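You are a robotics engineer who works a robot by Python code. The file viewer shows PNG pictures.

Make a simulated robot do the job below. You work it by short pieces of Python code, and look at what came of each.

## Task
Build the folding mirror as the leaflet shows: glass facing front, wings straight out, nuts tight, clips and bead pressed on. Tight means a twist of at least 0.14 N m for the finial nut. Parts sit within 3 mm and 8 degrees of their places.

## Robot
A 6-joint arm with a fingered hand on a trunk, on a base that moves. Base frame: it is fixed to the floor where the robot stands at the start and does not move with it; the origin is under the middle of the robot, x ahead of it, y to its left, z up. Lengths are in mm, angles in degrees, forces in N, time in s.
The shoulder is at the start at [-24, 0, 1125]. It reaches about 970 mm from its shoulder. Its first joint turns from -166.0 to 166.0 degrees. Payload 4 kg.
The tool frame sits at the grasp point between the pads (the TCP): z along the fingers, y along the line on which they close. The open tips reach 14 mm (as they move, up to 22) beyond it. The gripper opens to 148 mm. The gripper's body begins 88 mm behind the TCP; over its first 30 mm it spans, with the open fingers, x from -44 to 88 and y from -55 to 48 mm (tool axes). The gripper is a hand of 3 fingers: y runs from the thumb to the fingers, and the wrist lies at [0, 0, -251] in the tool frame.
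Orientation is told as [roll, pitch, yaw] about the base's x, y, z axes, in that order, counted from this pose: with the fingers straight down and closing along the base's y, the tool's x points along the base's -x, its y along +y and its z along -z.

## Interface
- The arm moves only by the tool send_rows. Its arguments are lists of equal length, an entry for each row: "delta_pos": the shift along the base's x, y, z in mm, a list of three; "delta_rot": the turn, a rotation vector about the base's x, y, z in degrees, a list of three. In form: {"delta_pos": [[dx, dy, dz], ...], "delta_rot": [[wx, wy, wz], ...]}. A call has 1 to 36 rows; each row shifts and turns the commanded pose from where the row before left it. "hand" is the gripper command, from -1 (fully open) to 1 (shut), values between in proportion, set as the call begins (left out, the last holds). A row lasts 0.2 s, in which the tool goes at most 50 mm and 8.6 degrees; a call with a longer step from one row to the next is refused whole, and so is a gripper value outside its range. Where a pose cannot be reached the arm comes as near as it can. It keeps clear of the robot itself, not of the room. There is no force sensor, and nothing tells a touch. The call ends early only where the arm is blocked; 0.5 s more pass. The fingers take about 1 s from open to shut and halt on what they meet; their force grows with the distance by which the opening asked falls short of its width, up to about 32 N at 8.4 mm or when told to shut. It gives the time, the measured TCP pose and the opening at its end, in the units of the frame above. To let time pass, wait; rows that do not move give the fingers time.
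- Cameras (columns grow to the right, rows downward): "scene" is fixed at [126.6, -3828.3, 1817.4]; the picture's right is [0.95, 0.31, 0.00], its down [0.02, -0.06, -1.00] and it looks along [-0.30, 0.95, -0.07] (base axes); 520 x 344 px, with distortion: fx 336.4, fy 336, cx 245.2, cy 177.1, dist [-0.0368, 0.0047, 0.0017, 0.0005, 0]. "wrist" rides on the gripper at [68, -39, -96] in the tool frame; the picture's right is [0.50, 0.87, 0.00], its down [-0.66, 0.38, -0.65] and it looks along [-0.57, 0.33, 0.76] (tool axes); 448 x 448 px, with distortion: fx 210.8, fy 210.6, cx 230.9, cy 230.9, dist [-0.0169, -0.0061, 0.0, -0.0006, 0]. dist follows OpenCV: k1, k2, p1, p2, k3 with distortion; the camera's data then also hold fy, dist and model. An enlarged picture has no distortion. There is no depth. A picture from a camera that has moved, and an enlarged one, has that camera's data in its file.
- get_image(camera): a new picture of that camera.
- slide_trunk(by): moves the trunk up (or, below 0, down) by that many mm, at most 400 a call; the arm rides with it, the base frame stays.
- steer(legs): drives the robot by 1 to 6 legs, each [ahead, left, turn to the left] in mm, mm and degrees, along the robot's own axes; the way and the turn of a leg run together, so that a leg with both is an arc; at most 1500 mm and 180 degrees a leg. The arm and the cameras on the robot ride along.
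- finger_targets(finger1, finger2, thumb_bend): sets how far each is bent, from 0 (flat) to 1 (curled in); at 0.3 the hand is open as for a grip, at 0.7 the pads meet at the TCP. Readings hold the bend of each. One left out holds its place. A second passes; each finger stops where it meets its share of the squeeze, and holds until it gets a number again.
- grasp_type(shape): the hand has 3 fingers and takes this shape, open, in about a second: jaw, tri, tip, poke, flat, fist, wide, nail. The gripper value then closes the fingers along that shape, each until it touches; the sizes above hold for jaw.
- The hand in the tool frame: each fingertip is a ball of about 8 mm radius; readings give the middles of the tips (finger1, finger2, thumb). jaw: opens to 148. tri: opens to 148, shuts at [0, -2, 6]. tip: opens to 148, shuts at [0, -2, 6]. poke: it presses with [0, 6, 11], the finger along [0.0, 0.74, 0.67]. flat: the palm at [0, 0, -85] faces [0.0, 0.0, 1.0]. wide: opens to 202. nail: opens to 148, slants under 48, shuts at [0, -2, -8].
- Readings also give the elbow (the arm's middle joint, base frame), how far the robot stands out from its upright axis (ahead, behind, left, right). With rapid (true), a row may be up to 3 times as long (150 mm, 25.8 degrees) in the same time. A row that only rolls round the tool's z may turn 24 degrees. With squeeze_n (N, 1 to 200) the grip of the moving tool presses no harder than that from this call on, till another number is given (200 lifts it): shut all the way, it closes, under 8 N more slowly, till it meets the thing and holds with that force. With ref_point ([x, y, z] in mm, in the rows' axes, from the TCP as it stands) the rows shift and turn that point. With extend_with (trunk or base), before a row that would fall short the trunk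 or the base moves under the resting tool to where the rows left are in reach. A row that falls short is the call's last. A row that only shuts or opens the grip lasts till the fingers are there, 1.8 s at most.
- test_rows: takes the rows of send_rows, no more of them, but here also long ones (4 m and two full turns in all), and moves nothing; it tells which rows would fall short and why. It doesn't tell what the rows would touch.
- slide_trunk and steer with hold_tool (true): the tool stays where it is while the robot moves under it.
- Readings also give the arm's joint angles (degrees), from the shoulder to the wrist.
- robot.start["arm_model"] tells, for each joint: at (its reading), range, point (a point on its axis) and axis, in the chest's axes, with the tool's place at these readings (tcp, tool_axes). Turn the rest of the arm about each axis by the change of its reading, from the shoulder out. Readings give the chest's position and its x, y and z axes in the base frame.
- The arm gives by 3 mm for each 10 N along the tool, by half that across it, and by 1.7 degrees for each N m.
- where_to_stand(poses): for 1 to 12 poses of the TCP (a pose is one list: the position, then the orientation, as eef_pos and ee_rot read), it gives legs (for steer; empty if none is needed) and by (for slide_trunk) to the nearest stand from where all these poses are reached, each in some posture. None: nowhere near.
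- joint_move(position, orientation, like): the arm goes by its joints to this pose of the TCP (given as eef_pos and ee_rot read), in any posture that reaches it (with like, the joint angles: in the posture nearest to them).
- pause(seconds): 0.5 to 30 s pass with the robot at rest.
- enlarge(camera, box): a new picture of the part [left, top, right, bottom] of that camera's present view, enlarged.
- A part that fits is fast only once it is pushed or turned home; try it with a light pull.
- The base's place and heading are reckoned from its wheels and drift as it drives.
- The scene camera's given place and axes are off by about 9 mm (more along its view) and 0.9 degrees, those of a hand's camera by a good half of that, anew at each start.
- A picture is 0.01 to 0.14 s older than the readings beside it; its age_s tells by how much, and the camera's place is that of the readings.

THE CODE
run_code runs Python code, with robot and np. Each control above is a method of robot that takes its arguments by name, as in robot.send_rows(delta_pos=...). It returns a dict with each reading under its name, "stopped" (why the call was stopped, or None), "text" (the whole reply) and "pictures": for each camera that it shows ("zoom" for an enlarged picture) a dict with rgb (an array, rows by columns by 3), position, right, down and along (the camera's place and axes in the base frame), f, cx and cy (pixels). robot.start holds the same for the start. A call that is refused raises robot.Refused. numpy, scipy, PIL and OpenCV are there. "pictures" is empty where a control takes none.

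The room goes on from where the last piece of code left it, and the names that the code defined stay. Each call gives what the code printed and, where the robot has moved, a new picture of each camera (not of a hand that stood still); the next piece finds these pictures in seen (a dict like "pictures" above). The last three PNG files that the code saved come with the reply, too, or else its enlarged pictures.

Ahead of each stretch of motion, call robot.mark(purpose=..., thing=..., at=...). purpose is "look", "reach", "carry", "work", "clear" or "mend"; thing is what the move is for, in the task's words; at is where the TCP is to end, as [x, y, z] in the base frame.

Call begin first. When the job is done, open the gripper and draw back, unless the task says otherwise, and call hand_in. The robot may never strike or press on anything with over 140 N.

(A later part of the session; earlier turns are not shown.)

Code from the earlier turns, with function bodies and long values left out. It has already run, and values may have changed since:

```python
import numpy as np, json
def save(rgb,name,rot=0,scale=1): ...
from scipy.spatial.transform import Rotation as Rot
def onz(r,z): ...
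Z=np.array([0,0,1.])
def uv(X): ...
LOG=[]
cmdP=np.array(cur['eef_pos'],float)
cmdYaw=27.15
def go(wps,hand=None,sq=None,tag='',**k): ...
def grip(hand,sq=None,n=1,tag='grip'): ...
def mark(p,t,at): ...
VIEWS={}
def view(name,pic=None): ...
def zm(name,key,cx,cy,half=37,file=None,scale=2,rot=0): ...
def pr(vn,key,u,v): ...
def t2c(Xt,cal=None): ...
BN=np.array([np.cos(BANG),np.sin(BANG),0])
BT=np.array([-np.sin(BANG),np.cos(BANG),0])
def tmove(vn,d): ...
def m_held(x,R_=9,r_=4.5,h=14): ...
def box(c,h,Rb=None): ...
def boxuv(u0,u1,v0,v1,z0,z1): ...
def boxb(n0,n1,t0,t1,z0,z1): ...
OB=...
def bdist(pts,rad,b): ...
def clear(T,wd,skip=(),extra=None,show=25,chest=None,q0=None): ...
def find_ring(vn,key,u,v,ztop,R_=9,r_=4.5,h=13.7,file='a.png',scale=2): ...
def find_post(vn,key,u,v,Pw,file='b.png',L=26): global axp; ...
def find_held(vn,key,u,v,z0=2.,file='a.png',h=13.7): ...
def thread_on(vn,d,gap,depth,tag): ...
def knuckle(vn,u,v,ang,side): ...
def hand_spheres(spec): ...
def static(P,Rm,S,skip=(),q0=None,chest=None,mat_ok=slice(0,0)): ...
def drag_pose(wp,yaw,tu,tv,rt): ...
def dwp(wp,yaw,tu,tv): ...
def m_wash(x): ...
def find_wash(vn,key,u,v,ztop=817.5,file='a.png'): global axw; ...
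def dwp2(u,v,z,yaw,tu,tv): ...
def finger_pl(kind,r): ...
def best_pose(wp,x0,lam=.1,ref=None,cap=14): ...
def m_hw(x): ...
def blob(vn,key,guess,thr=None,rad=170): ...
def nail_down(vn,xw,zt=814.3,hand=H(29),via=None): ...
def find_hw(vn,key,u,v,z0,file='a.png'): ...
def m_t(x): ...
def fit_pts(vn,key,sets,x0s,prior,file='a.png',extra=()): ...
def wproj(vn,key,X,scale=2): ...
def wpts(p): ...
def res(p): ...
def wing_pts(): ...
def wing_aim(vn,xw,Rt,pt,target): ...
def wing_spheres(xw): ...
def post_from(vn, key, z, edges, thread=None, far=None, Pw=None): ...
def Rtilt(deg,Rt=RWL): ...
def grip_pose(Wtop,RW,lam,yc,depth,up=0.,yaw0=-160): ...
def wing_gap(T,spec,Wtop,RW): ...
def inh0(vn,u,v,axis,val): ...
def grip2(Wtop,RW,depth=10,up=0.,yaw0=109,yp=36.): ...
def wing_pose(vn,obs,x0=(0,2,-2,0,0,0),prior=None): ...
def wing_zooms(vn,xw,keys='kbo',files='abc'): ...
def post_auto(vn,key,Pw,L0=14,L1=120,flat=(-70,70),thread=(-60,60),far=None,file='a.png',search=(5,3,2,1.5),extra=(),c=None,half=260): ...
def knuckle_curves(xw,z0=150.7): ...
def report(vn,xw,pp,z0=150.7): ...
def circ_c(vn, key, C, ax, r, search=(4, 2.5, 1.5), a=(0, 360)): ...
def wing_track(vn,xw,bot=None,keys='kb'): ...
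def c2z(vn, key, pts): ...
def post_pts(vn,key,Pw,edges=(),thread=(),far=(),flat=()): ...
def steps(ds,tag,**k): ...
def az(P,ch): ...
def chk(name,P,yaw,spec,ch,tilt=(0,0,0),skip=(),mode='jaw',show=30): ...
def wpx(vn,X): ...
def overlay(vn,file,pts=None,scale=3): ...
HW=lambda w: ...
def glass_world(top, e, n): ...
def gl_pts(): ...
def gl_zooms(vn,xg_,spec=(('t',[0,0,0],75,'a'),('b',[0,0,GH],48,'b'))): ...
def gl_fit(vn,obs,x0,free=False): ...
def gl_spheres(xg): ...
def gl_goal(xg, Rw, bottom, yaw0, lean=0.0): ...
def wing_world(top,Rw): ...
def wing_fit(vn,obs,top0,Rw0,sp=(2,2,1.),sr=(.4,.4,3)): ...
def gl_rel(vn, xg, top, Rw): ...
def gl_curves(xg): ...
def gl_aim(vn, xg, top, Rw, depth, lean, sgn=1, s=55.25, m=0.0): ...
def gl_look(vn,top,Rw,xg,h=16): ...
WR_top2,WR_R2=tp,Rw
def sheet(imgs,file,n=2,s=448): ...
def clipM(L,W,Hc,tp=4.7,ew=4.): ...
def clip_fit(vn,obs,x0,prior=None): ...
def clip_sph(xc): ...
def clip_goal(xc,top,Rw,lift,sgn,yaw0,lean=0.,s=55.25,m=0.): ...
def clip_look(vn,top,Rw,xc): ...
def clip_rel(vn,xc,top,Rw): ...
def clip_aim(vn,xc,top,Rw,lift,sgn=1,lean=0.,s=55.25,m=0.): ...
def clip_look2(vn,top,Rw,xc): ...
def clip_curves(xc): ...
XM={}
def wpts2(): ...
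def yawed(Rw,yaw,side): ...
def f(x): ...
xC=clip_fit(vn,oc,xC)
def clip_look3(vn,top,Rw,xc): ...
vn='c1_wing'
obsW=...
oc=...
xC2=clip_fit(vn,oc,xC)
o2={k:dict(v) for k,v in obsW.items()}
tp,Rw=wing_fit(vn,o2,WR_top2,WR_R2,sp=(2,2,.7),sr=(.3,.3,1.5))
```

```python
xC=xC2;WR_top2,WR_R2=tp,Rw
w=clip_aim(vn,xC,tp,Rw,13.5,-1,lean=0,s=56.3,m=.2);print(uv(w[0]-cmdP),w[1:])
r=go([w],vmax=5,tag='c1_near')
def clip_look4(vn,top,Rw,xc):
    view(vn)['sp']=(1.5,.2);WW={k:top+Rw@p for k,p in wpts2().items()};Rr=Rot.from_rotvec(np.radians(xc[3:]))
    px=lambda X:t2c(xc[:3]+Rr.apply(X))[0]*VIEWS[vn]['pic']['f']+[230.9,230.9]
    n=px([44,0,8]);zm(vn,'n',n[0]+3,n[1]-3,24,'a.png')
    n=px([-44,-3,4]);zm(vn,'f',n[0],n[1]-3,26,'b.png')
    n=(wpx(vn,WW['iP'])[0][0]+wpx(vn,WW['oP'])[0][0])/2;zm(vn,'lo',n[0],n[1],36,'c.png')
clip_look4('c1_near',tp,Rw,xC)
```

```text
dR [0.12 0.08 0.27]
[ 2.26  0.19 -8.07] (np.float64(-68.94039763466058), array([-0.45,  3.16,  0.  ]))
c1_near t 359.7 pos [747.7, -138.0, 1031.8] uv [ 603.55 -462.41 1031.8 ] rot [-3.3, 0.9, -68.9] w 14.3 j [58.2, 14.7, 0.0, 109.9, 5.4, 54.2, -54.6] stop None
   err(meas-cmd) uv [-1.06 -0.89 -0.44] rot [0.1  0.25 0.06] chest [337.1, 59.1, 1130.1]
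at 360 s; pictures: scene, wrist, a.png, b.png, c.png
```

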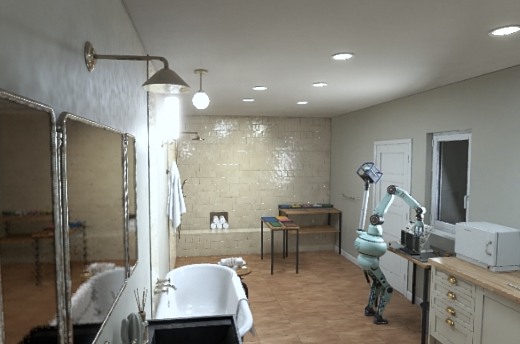

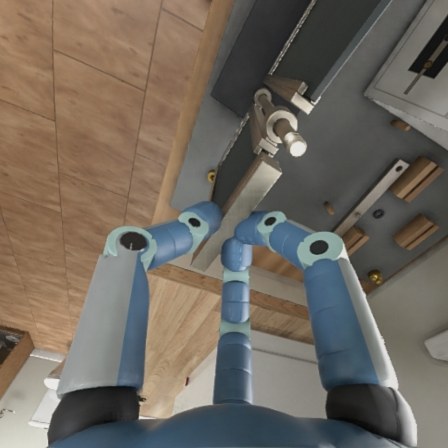

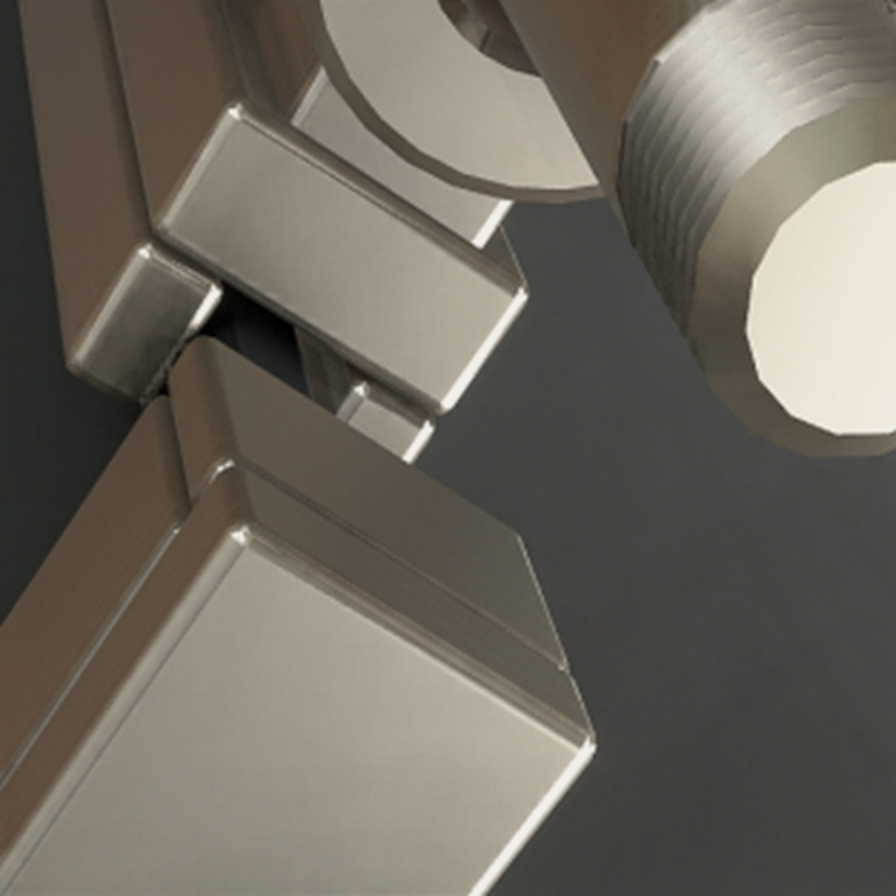

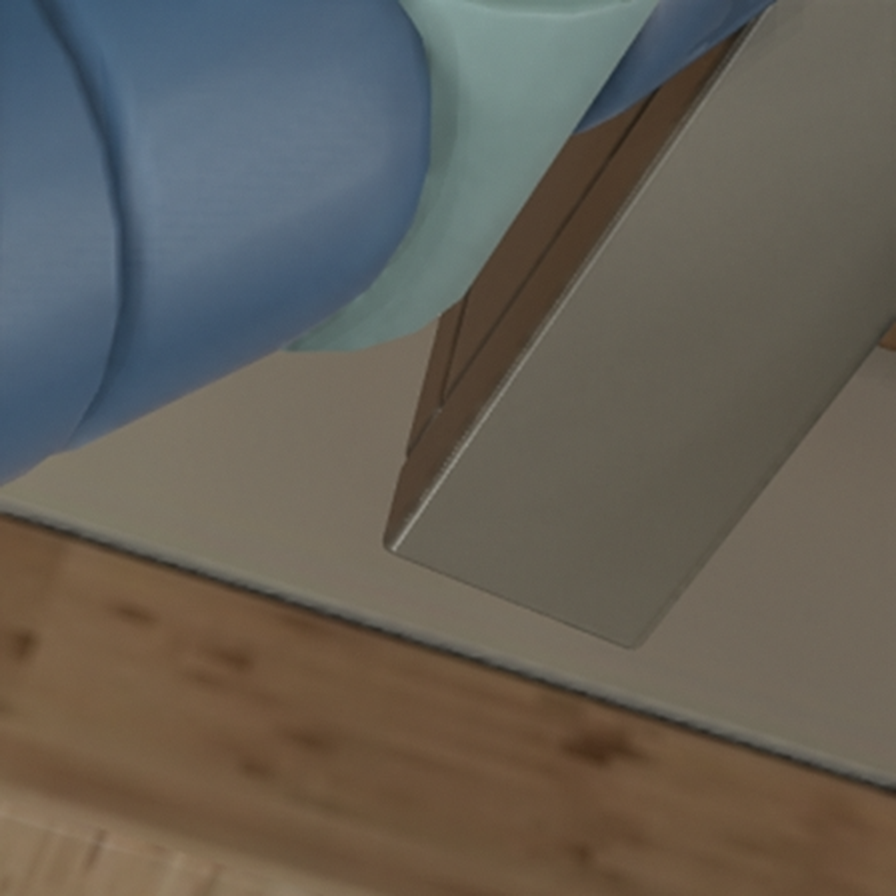

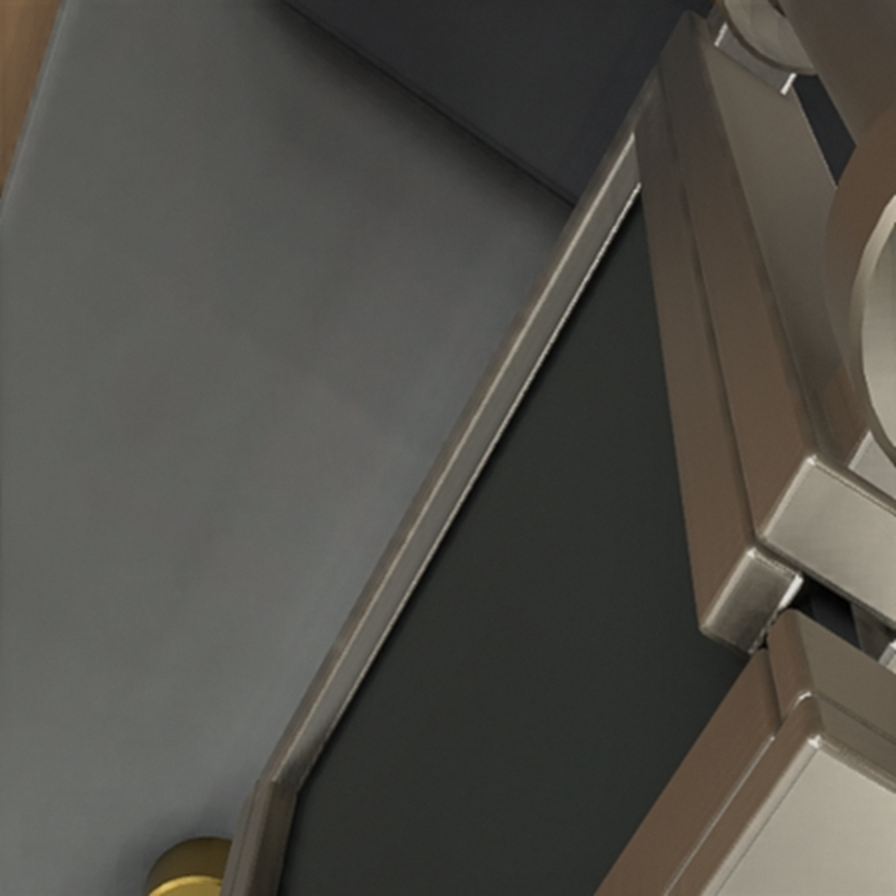

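```python
vn='c1_near'
obsW={'n':dict(webP=(234,98),webM=(533,290),w1P=(151,237),w1M=(446,420),lipP=(63,370)),'lo':dict(oP=(270,781),iP=(634,130),web0P=(691,9))}
tp,Rw=wing_fit(vn,obsW,WR_top2,WR_R2,sp=(2,2,2),sr=(.2,.2,.5))
oc={'n':dict(TNc=(239,525),TNo=(601,746),BNc=(201,327),BNo=(521,531),SNc=(226,456),GNc=(165,391),ENc=(186,520)),'f':dict(TFc=(382,547),TFo=(637,653),SFc=(405,460))}
xC2=clip_fit(vn,oc,xC)
o=clip_rel(vn,xC,tp,Rw)
print([ (l[0],l[1]['chest position']) for l in LOG[-3:]], VIEWS[vn]['P2']-VIEWS[vn]['Pm'],VIEWS['c1_wing']['P2']-VIEWS['c1_wing']['Pm'])
```

```text
wing shift (n,t,z) [-0.06  0.32  0.64] rot [-0.06 -0.01  0.08] sd [0.24 0.09 0.75 0.08 0.09 0.26] res [ 0.  1.  1.  6. -2. -5. -1.  1.  1. -5.  3.  0.  1.  2. -3. -3.]
clip [ 3.12 -3.64 -1.62 -3.31 -0.29  0.36] sd [0.08 0.08 0.22 0.3  0.19 0.07] res [ 1.1 -3.1  1.8  1.8 -1.4  3.5  5.2  7.7  0.  -0.5 -5.3 -0.5 -3.2 -1.2 -0.1  0.4  1.9 -2.8 -0.8  0.2] bottom mid [ 3.04 -2.76 13.56]
{'Bx': array([  0.53,  13.39, -15.45]), 'B_x': array([  0.73, 101.39, -15.  ]), 'Tx': array([  0.53,  13.47, -30.65]), 'T_x': array([  0.73, 101.47, -30.2 ])}
[('c1_lift', [336.9, 59.3, 1130.1]), ('c1_wing', [337.0, 59.3, 1130.1]), ('c1_near', [337.1, 59.1, 1130.1])] [-0.06 -0.41 -0.41] [ 0.84 -0.37  0.34]
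at 360 s; pictures: none, as the robot has not moved
```

```python
WR_top2,WR_R2=tp,Rw
mark('work','clip',cmdP-Z*15)
d=BT*1.1+BN*.4
r=steps([d*.8-Z*2,d-Z*4.2],'c1_n2')
clip_look4('c1_n2',tp,Rw,xC)
```

```text
c1_n2 t 360.4 pos [747.4, -137.2, 1026.7] uv [ 603.65 -461.56 1026.7 ] rot [-3.3, 0.8, -68.9] w 14.3 j [58.0, 15.0, 0.0, 110.4, 5.4, 53.4, -54.5] stop None
   err(meas-cmd) uv [-1.51 -1.07 -1.34] rot [0.01 0.21 0.06] chest [337.0, 59.2, 1130.1]
at 360 s; pictures: scene, wrist, a.png, b.png, c.png
```

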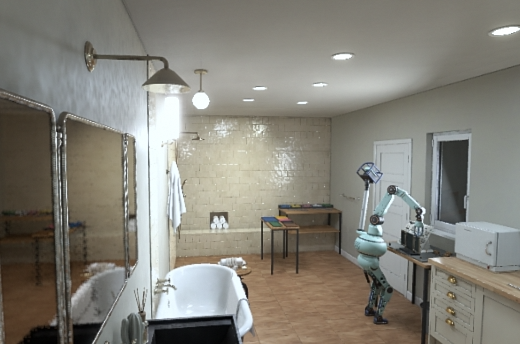

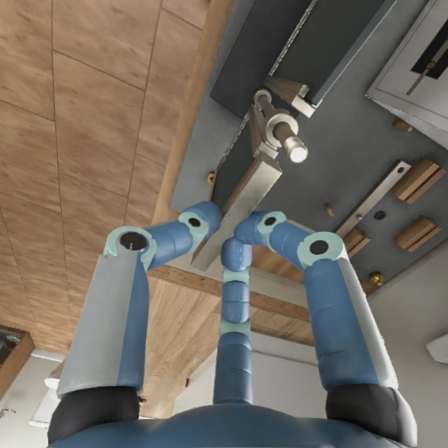

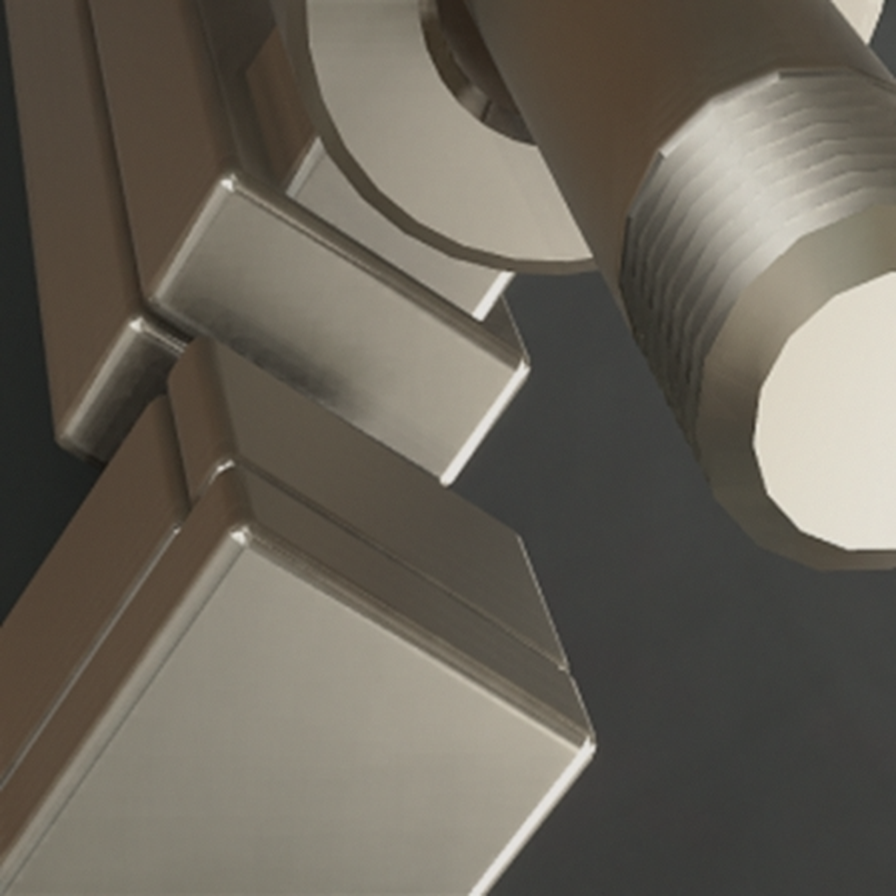

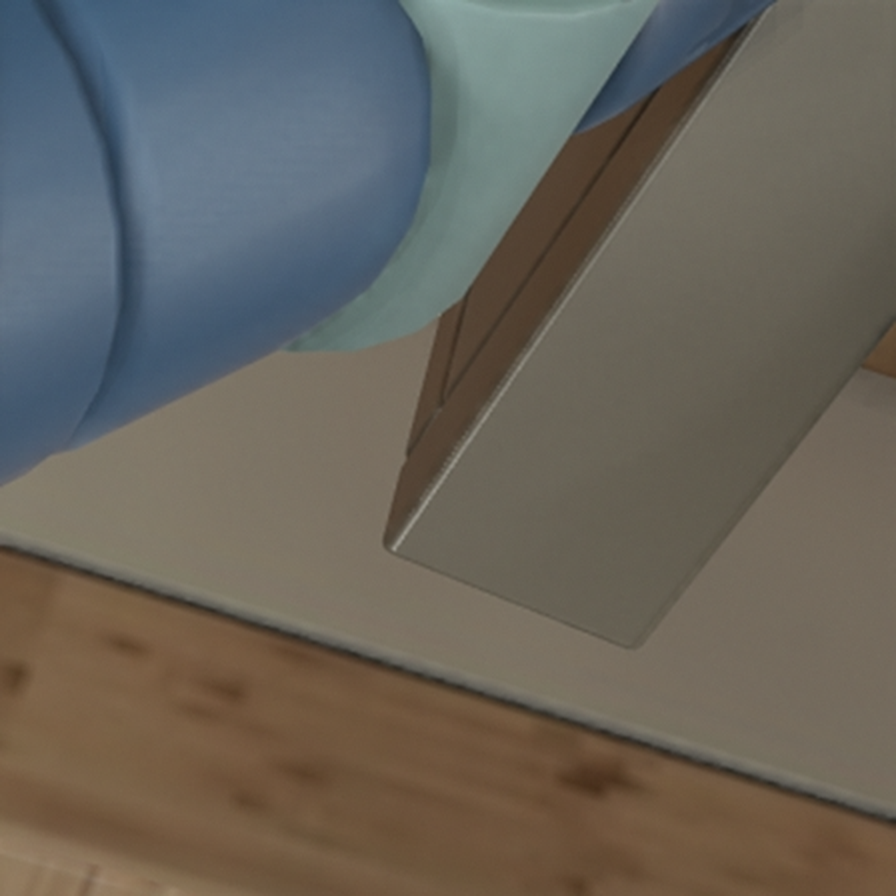

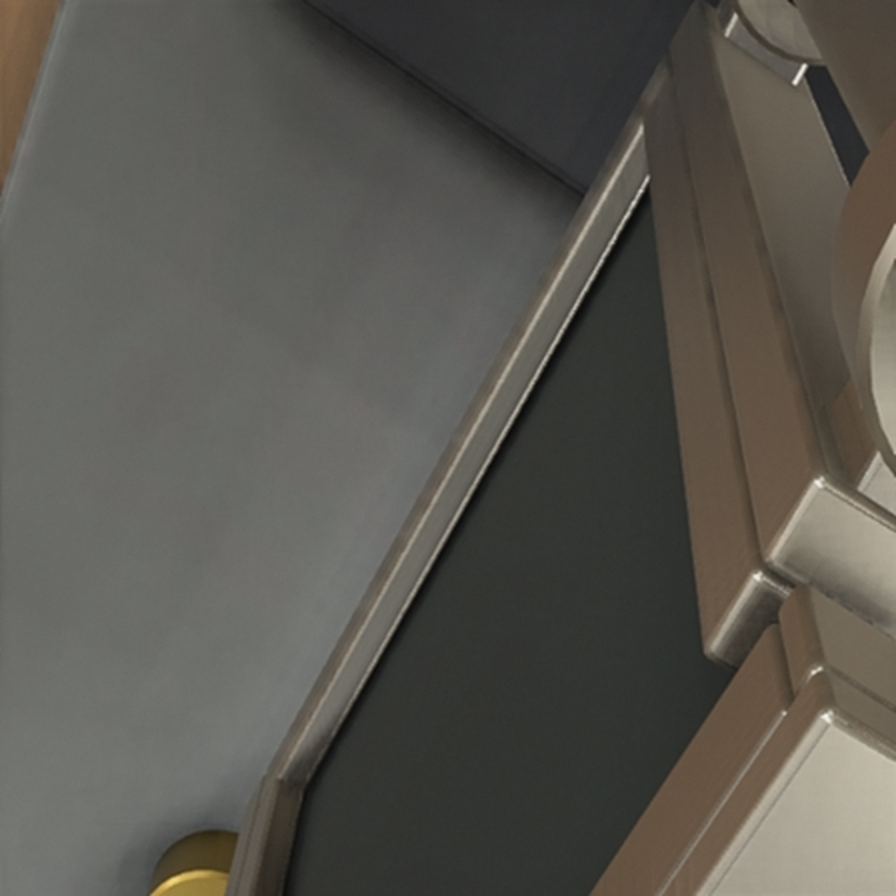

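```python
vn='c1_n2'
obsW={'n':dict(webP=(228,169),webM=(535,366),w1P=(142,311),lipP=(52,446)),'lo':dict(oP=(274,776),iP=(643,120))}
tp,Rw=wing_fit(vn,obsW,WR_top2,WR_R2,sp=(2,2,.7),sr=(.2,.2,.5))
o=clip_rel(vn,xC,tp,Rw)
```

```text
wing shift (n,t,z) [0.05 0.37 0.13] rot [0.09 0.13 0.03] sd [0.19 0.09 0.56 0.09 0.11 0.27] res [-0.  2.  1.  5. -2. -4.  1. -5.  2.  1. -2.  0.]
{'Bx': array([  0.46,  12.46, -10.26]), 'B_x': array([  0.72, 100.46, -10.07]), 'Tx': array([  0.49,  12.5 , -25.46]), 'T_x': array([  0.76, 100.5 , -25.27])}
at 360 s; pictures: none, as the robot has not moved
```

```python
WR_top2,WR_R2=tp,Rw
d=BN*.4+BT*.1
r=steps([d-Z*1.2,d-Z*3.5],'c1_in');print(r['fingertips'])
clip_look4('c1_in',tp,Rw,xC)
```

```text
c1_in t 361.1 pos [747.9, -136.5, 1022.2] uv [ 604.41 -461.16 1022.2 ] rot [-3.3, 0.8, -68.9] w 14.3 j [57.9, 15.3, 0.0, 110.5, 5.5, 53.0, -54.4] stop None
   err(meas-cmd) uv [-1.16 -0.72 -2.34] rot [0.01 0.21 0.06] chest [337.0, 59.2, 1130.1]
[[4.6, 8.7, 2.8], [-6.2, 8.1, 3.1], [-0.5, -15.7, 6.8]]
at 361 s; pictures: scene, wrist, a.png, b.png, c.png
```

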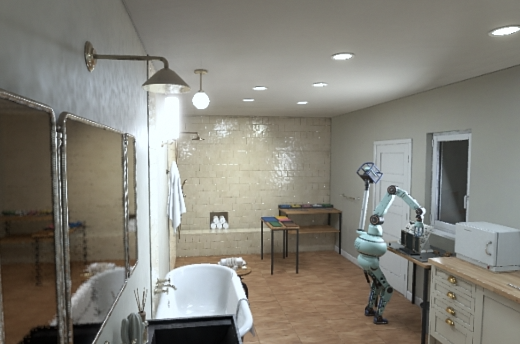

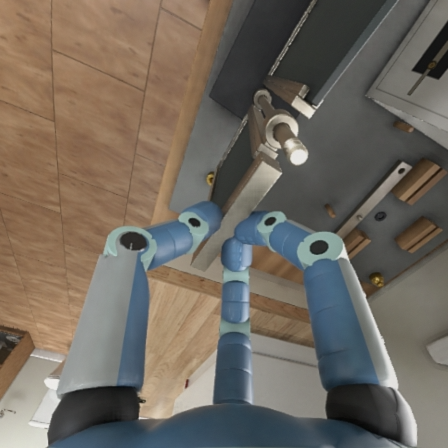

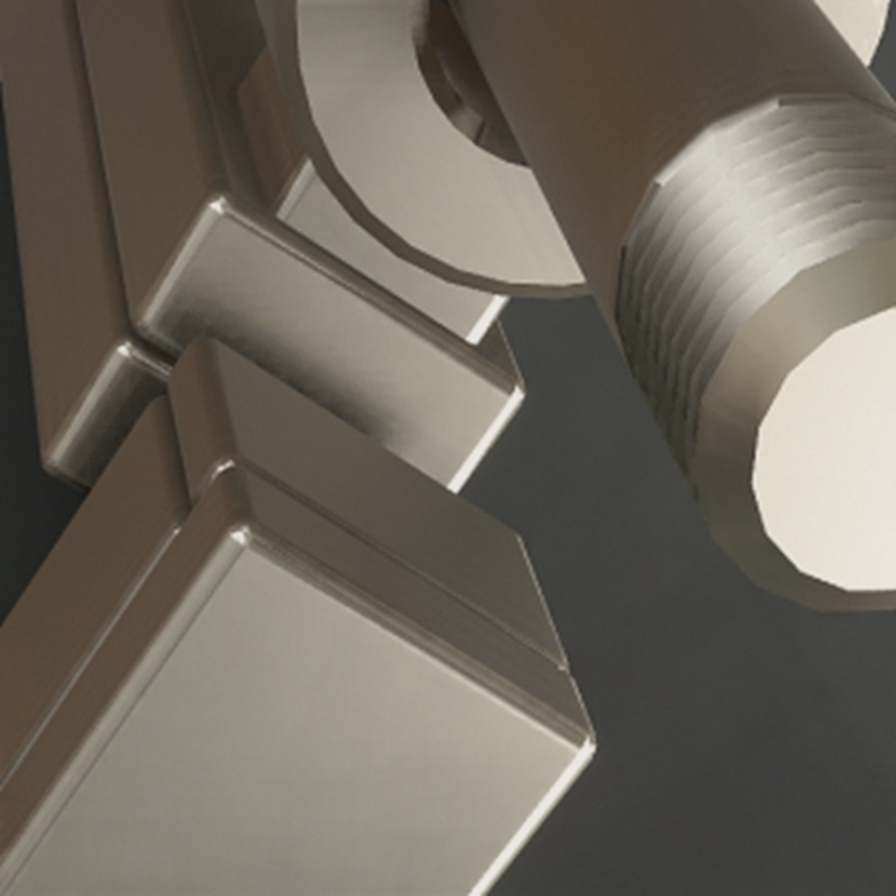

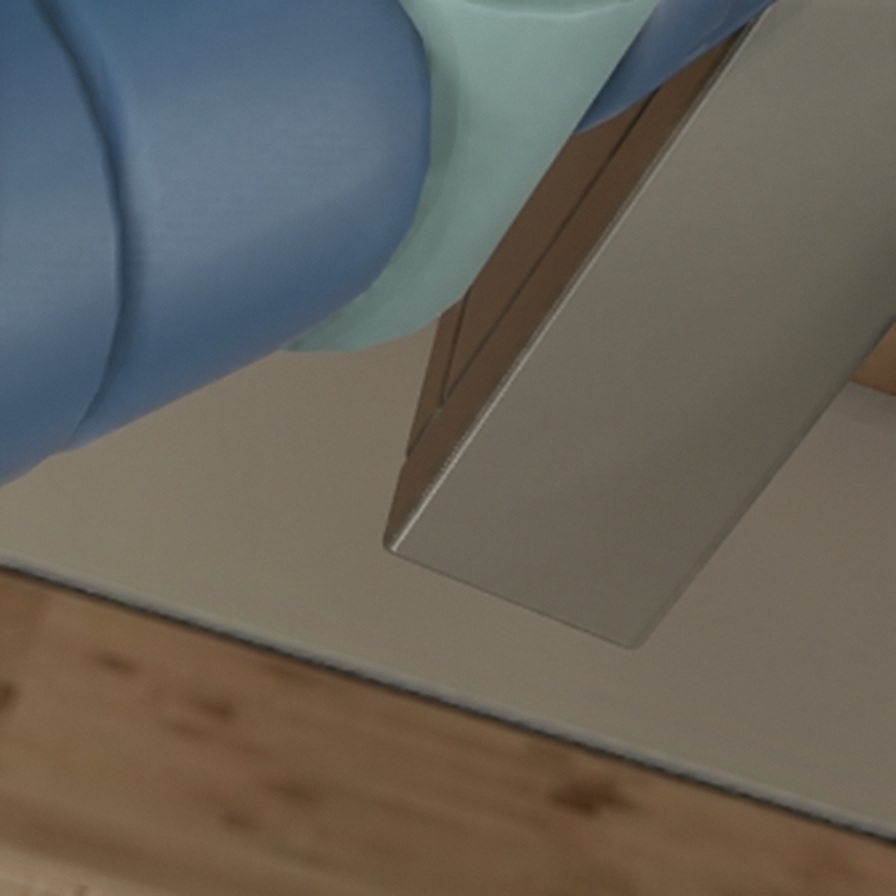

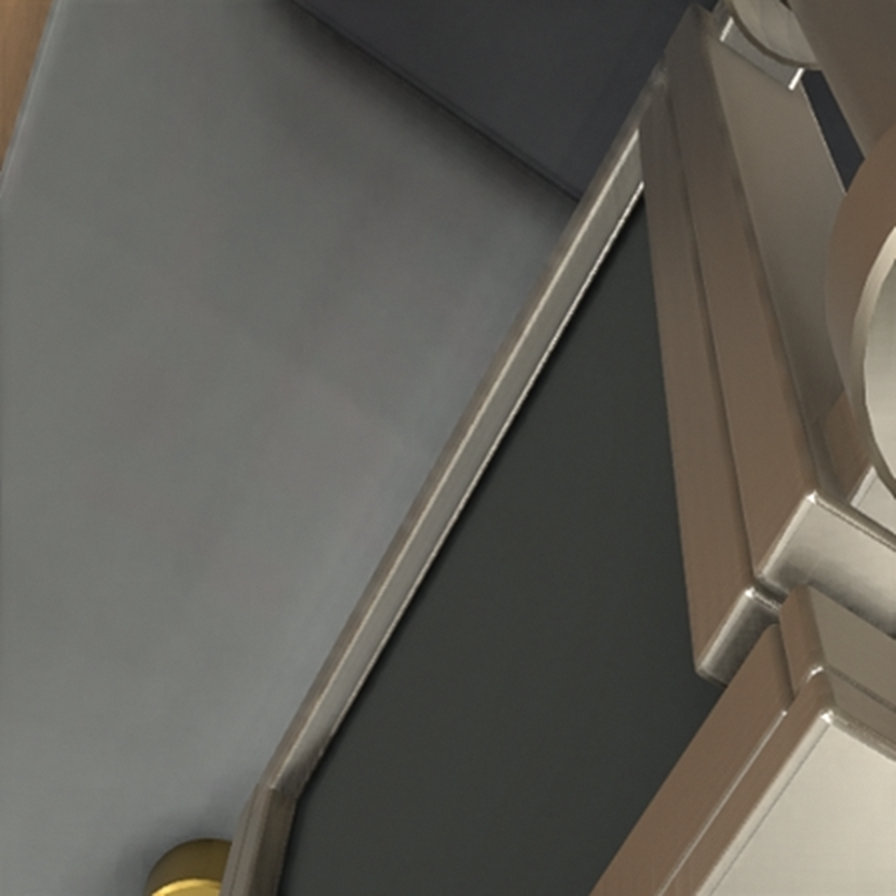

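```python
r=steps([-Z*2.5,-Z*5,-Z*7,-Z*9,-Z*11,-Z*11],'c1_press');print(r['fingertips'])
clip_look4('c1_press',tp,Rw,xC)
```

```text
c1_press t 362.4 pos [749.1, -136.2, 1016.3] uv [ 605.62 -461.44 1016.3 ] rot [-3.3, 0.7, -68.9] w 14.5 j [57.7, 16.1, 0.0, 110.9, 5.5, 51.7, -54.3] stop None
   err(meas-cmd) uv [ 0.05 -1.    2.76] rot [-0.08  0.17  0.06] chest [336.5, 59.6, 1130.2]
[[4.6, 8.7, 2.8], [-6.1, 7.8, 1.4], [0.2, -14.1, 5.3]]
at 362 s; pictures: scene, wrist, a.png, b.png, c.png
```

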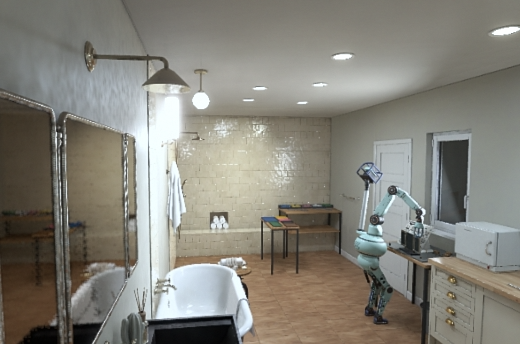

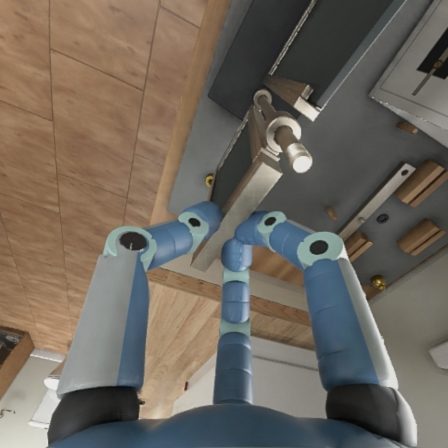

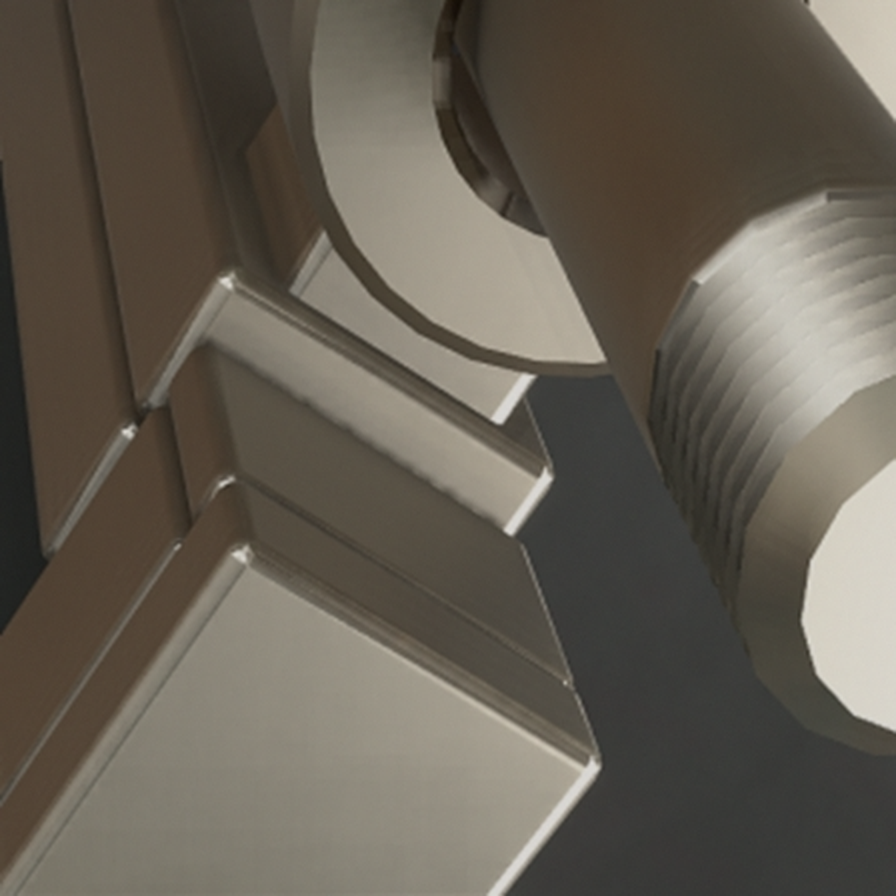

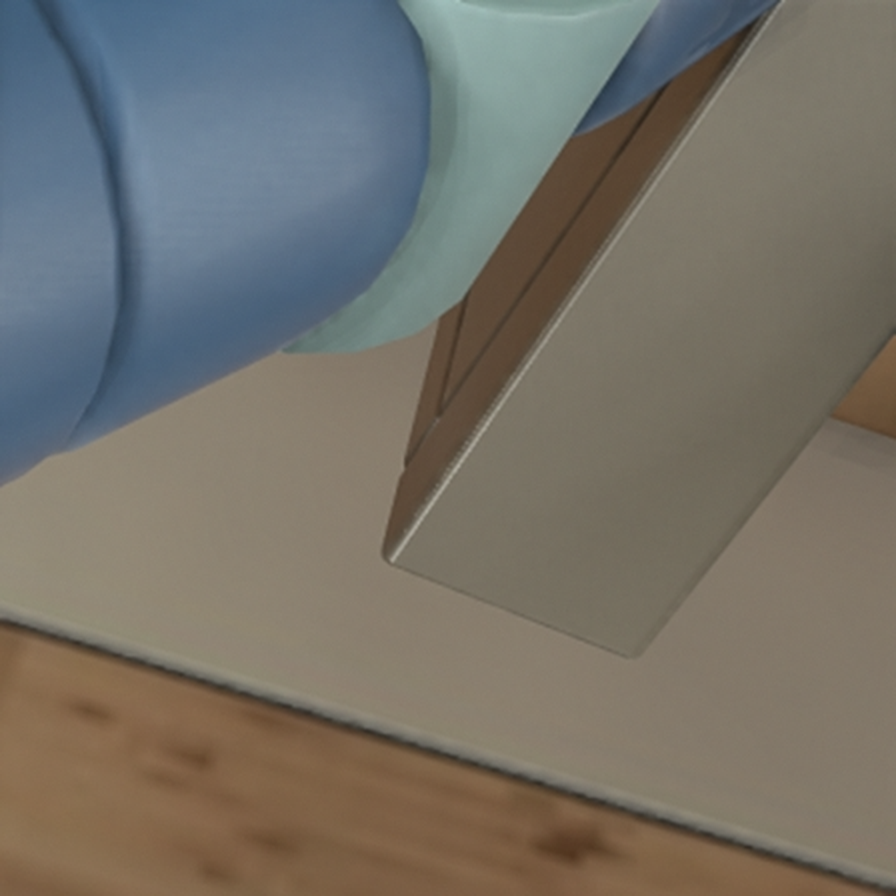

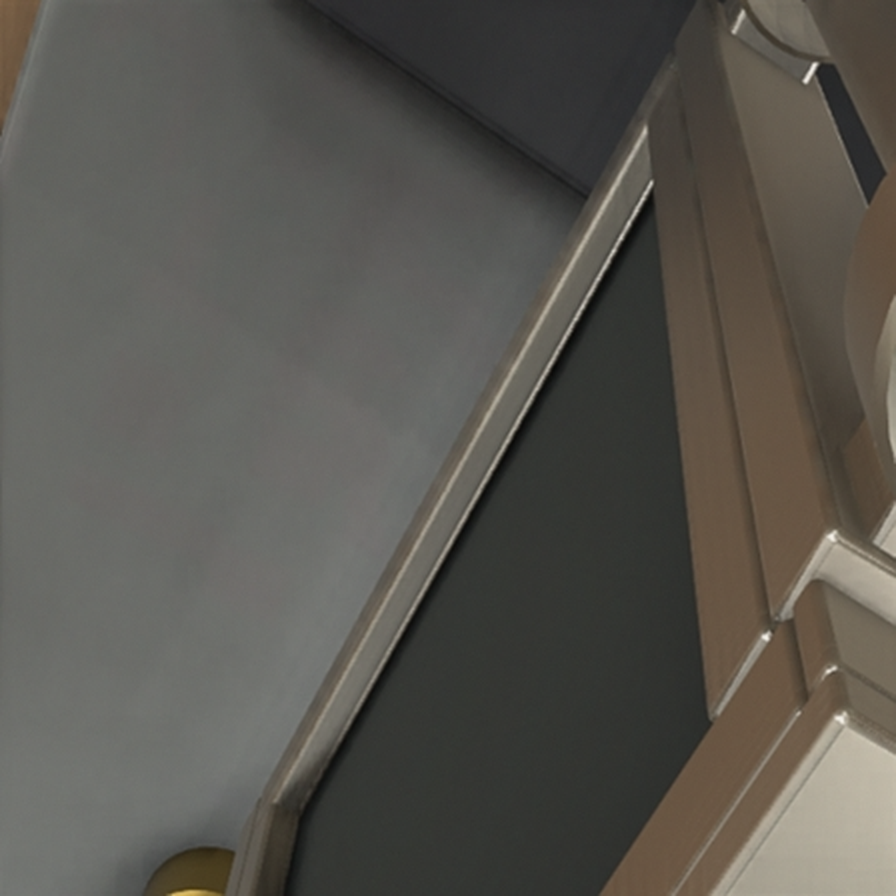

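```python
r=steps([Z*3,Z*6.5,Z*9.5],'c1_pull');print(r['fingertips'])
clip_look4('c1_pull',tp,Rw,xC)
```

```text
c1_pull t 363.4 pos [747.7, -135.1, 1020.0] uv [ 604.87 -459.82 1020.  ] rot [-3.3, 0.8, -68.8] w 13.9 j [57.8, 15.5, 0.0, 110.6, 5.5, 52.6, -54.4] stop None
   err(meas-cmd) uv [-0.7   0.62 -3.04] rot [0.01 0.21 0.16] chest [337.0, 59.2, 1130.1]
[[4.6, 8.7, 2.8], [-6.1, 7.8, 1.4], [0.2, -14.1, 5.3]]
at 363 s; pictures: scene, wrist, a.png, b.png, c.png
```

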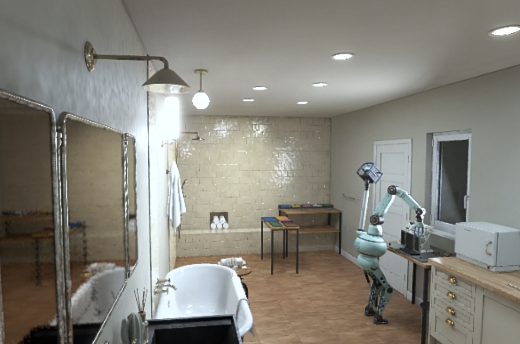

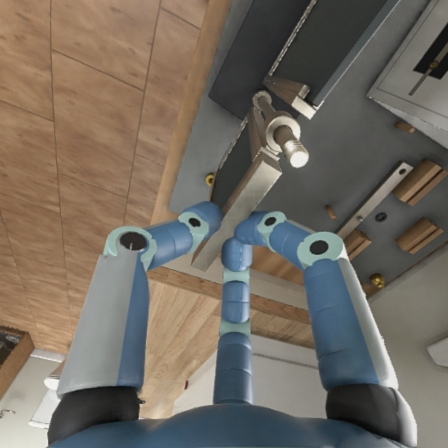

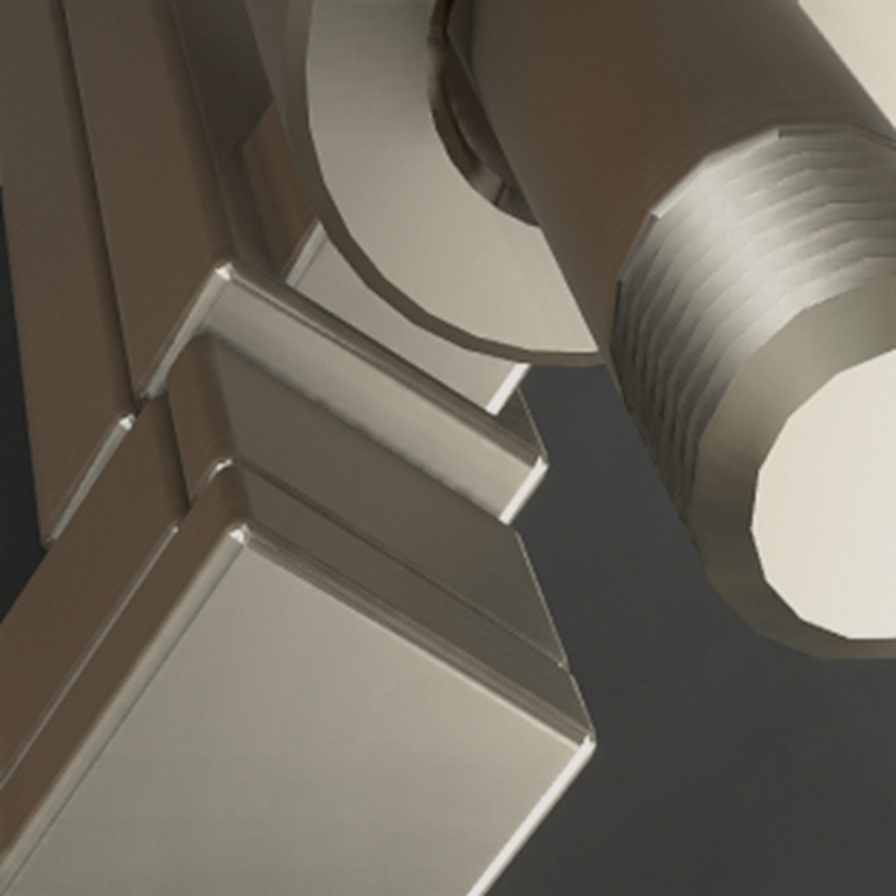

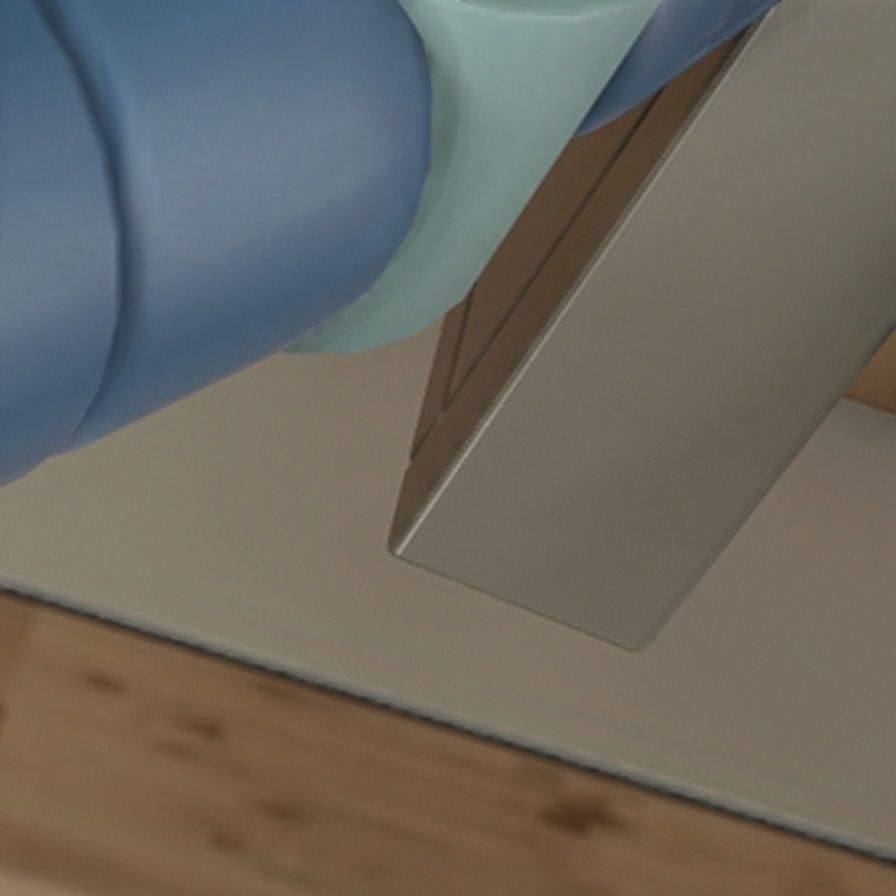

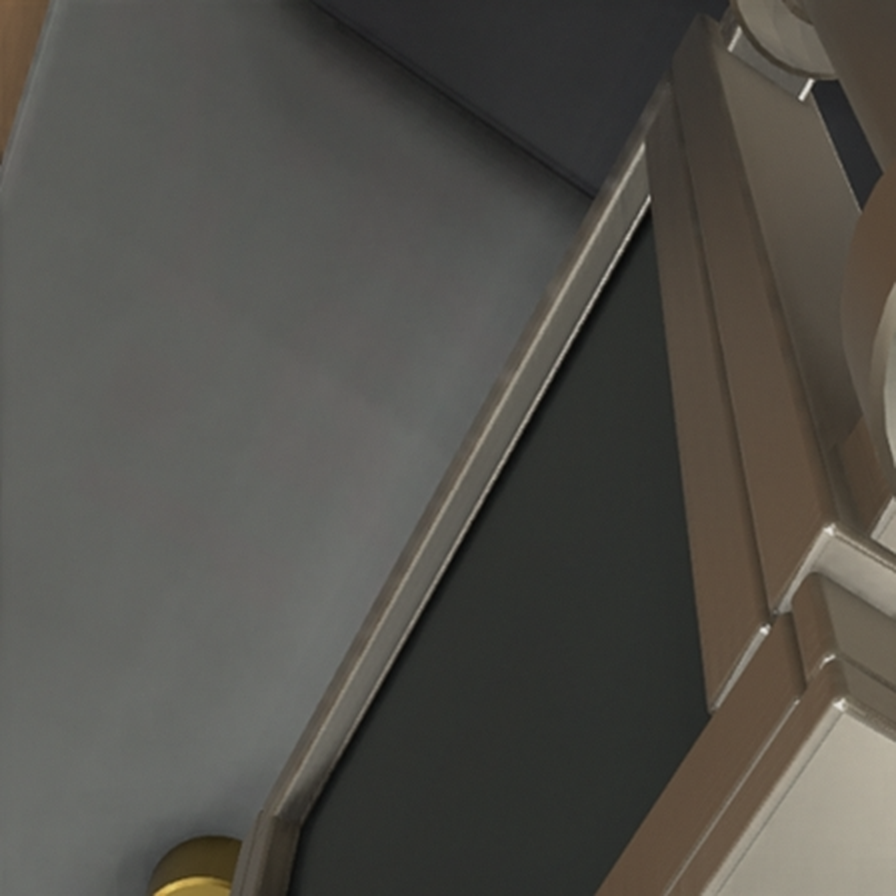

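```python
r=go([(cmdP-Z*4.8-BN*1.5,cmdYaw-1.4)],vmax=4,tag='c1_set')
mark('clear','clip',cmdP+Z*60)
r=grip(HW(34),tag='c1_rel');print(r['fingertips'])
vn='c1_rel';view(vn)['sp']=(1.5,.2);zm(vn,'c',245,185,100,'a.png')
OB['clipR']=boxb(-6,6,-188,-100,1001,1017.5)
```

```text
c1_set t 364.4 pos [746.1, -137.4, 1016.3] uv [ 602.4  -461.15 1016.3 ] rot [-3.3, 0.8, -70.0] w 13.9 j [57.9, 15.8, 0.0, 111.1, 5.7, 51.9, -53.4] stop None
   err(meas-cmd) uv [-1.68 -0.91 -1.94] rot [0.09 0.22 0.36] chest [336.9, 59.3, 1130.1]
c1_rel t 365.8 pos [746.1, -137.3, 1016.7] uv [ 602.45 -461.06 1016.7 ] rot [-3.4, 0.8, -70.0] w 33.8 j [57.9, 15.8, 0.0, 111.1, 5.6, 52.0, -53.4] stop None
   err(meas-cmd) uv [-1.64 -0.82 -1.54] rot [0.06 0.31 0.36] chest [336.9, 59.3, 1130.1]
[[21.7, 12.2, 6.4], [-21.5, 12.6, 6.4], [-0.3, -25.0, 6.4]]
at 366 s; pictures: scene, wrist, a.png
```

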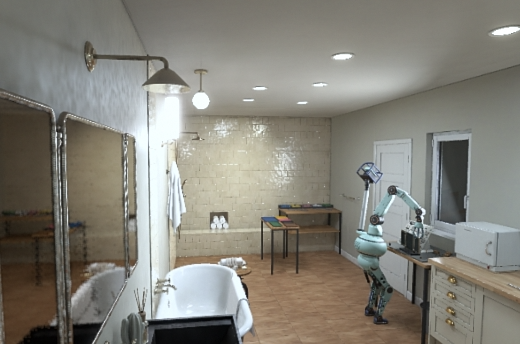

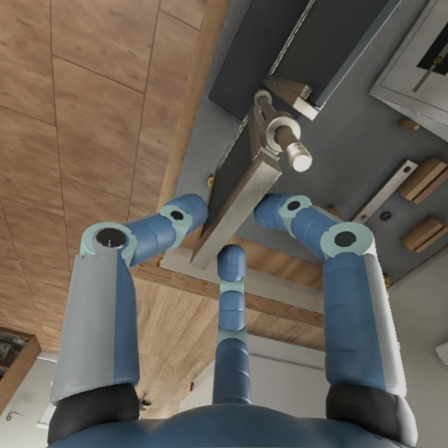

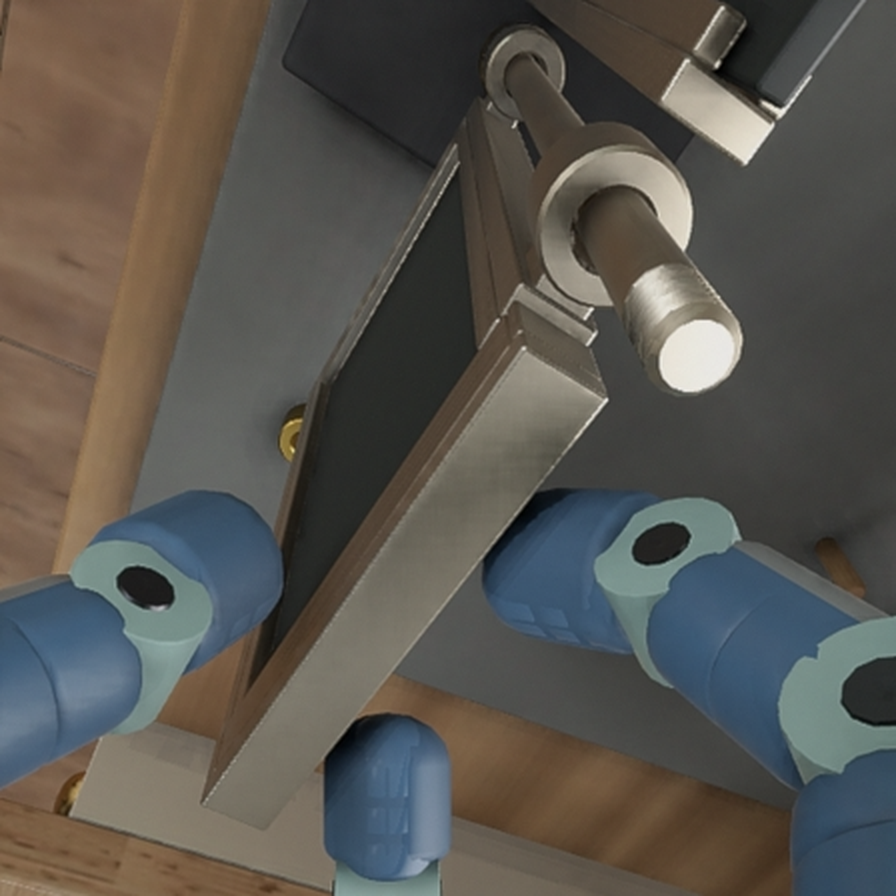

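```python
for p in ((246,439),(317,476),(524,70),(449,22),(349,495),(416,532),(630,140),(556,92)): print('rB',uv(onz(pr('gB_lift','b',*p),834)).round(1))
for p in ((190,160),(232,178),(248,190),(288,207),(115,321),(152,337)): print('rA',uv(onz(pr('gB_lift','t',*p),834)).round(1))
for p in ((700,22),(820,98),(718,137)): print('bar',uv(onz(pr('gB_lift','b',*p),825.5)).round(1))
print('wa1',uv(onz(pr('gB_lift','b',173,604),817.5)).round(1))
sheet([VIEWS['c1_lift']['zs']['wa1']['rgb'],VIEWS['c1_lift']['zs']['pin']['rgb'],VIEWS['c1_hov']['zs']['wa1']['rgb'],VIEWS['c1_hov']['zs']['pin']['rgb']],'a.png')
save(VIEWS['c1_lift']['pic']['rgb'][:300,:200],'b.png',scale=4)
for k in ('rackA','rackB','rackC','bar','dowel2'): print(k,uv(OB[k][0]),OB[k][1])
```

```text
rB [ 885.9 -505.3  834. ]
rB [ 874.4 -505.7  834. ]
rB [ 874.6 -566.5  834. ]
rB [ 885.9 -566.3  834. ]
rB [ 868.9 -505.5  834. ]
rB [ 857.5 -505.6  834. ]
rB [ 858.  -566.5  834. ]
rB [ 869.6 -566.4  834. ]
rA [ 886.  -423.3  834. ]
rA [ 874.2 -423.7  834. ]
rA [ 869.  -422.4  834. ]
rA [ 857.4 -422.8  834. ]
rA [ 885.2 -362.3  834. ]
rA [ 873.7 -362.   834. ]
bar [ 856.1 -581.9  825.5]
bar [ 836.7 -582.6  825.5]
bar [ 846.2 -571.8  825.5]
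wa1 [ 883.7 -469.8  817.5]
rackA [ 876.5 -402.   824. ] [16.5 30.  10. ]
rackB [ 876.5 -540.   824. ] [16.5 30.  10. ]
rackC [ 964.5 -468.   824. ] [15.5 31.  10. ]
bar [ 843.5 -486.   820. ] [11.5 98.   6. ]
dowel2 [ 788.5 -495.5  830. ] [ 5.5  5.5 16. ]
at 366 s; pictures: a.png, b.png
```

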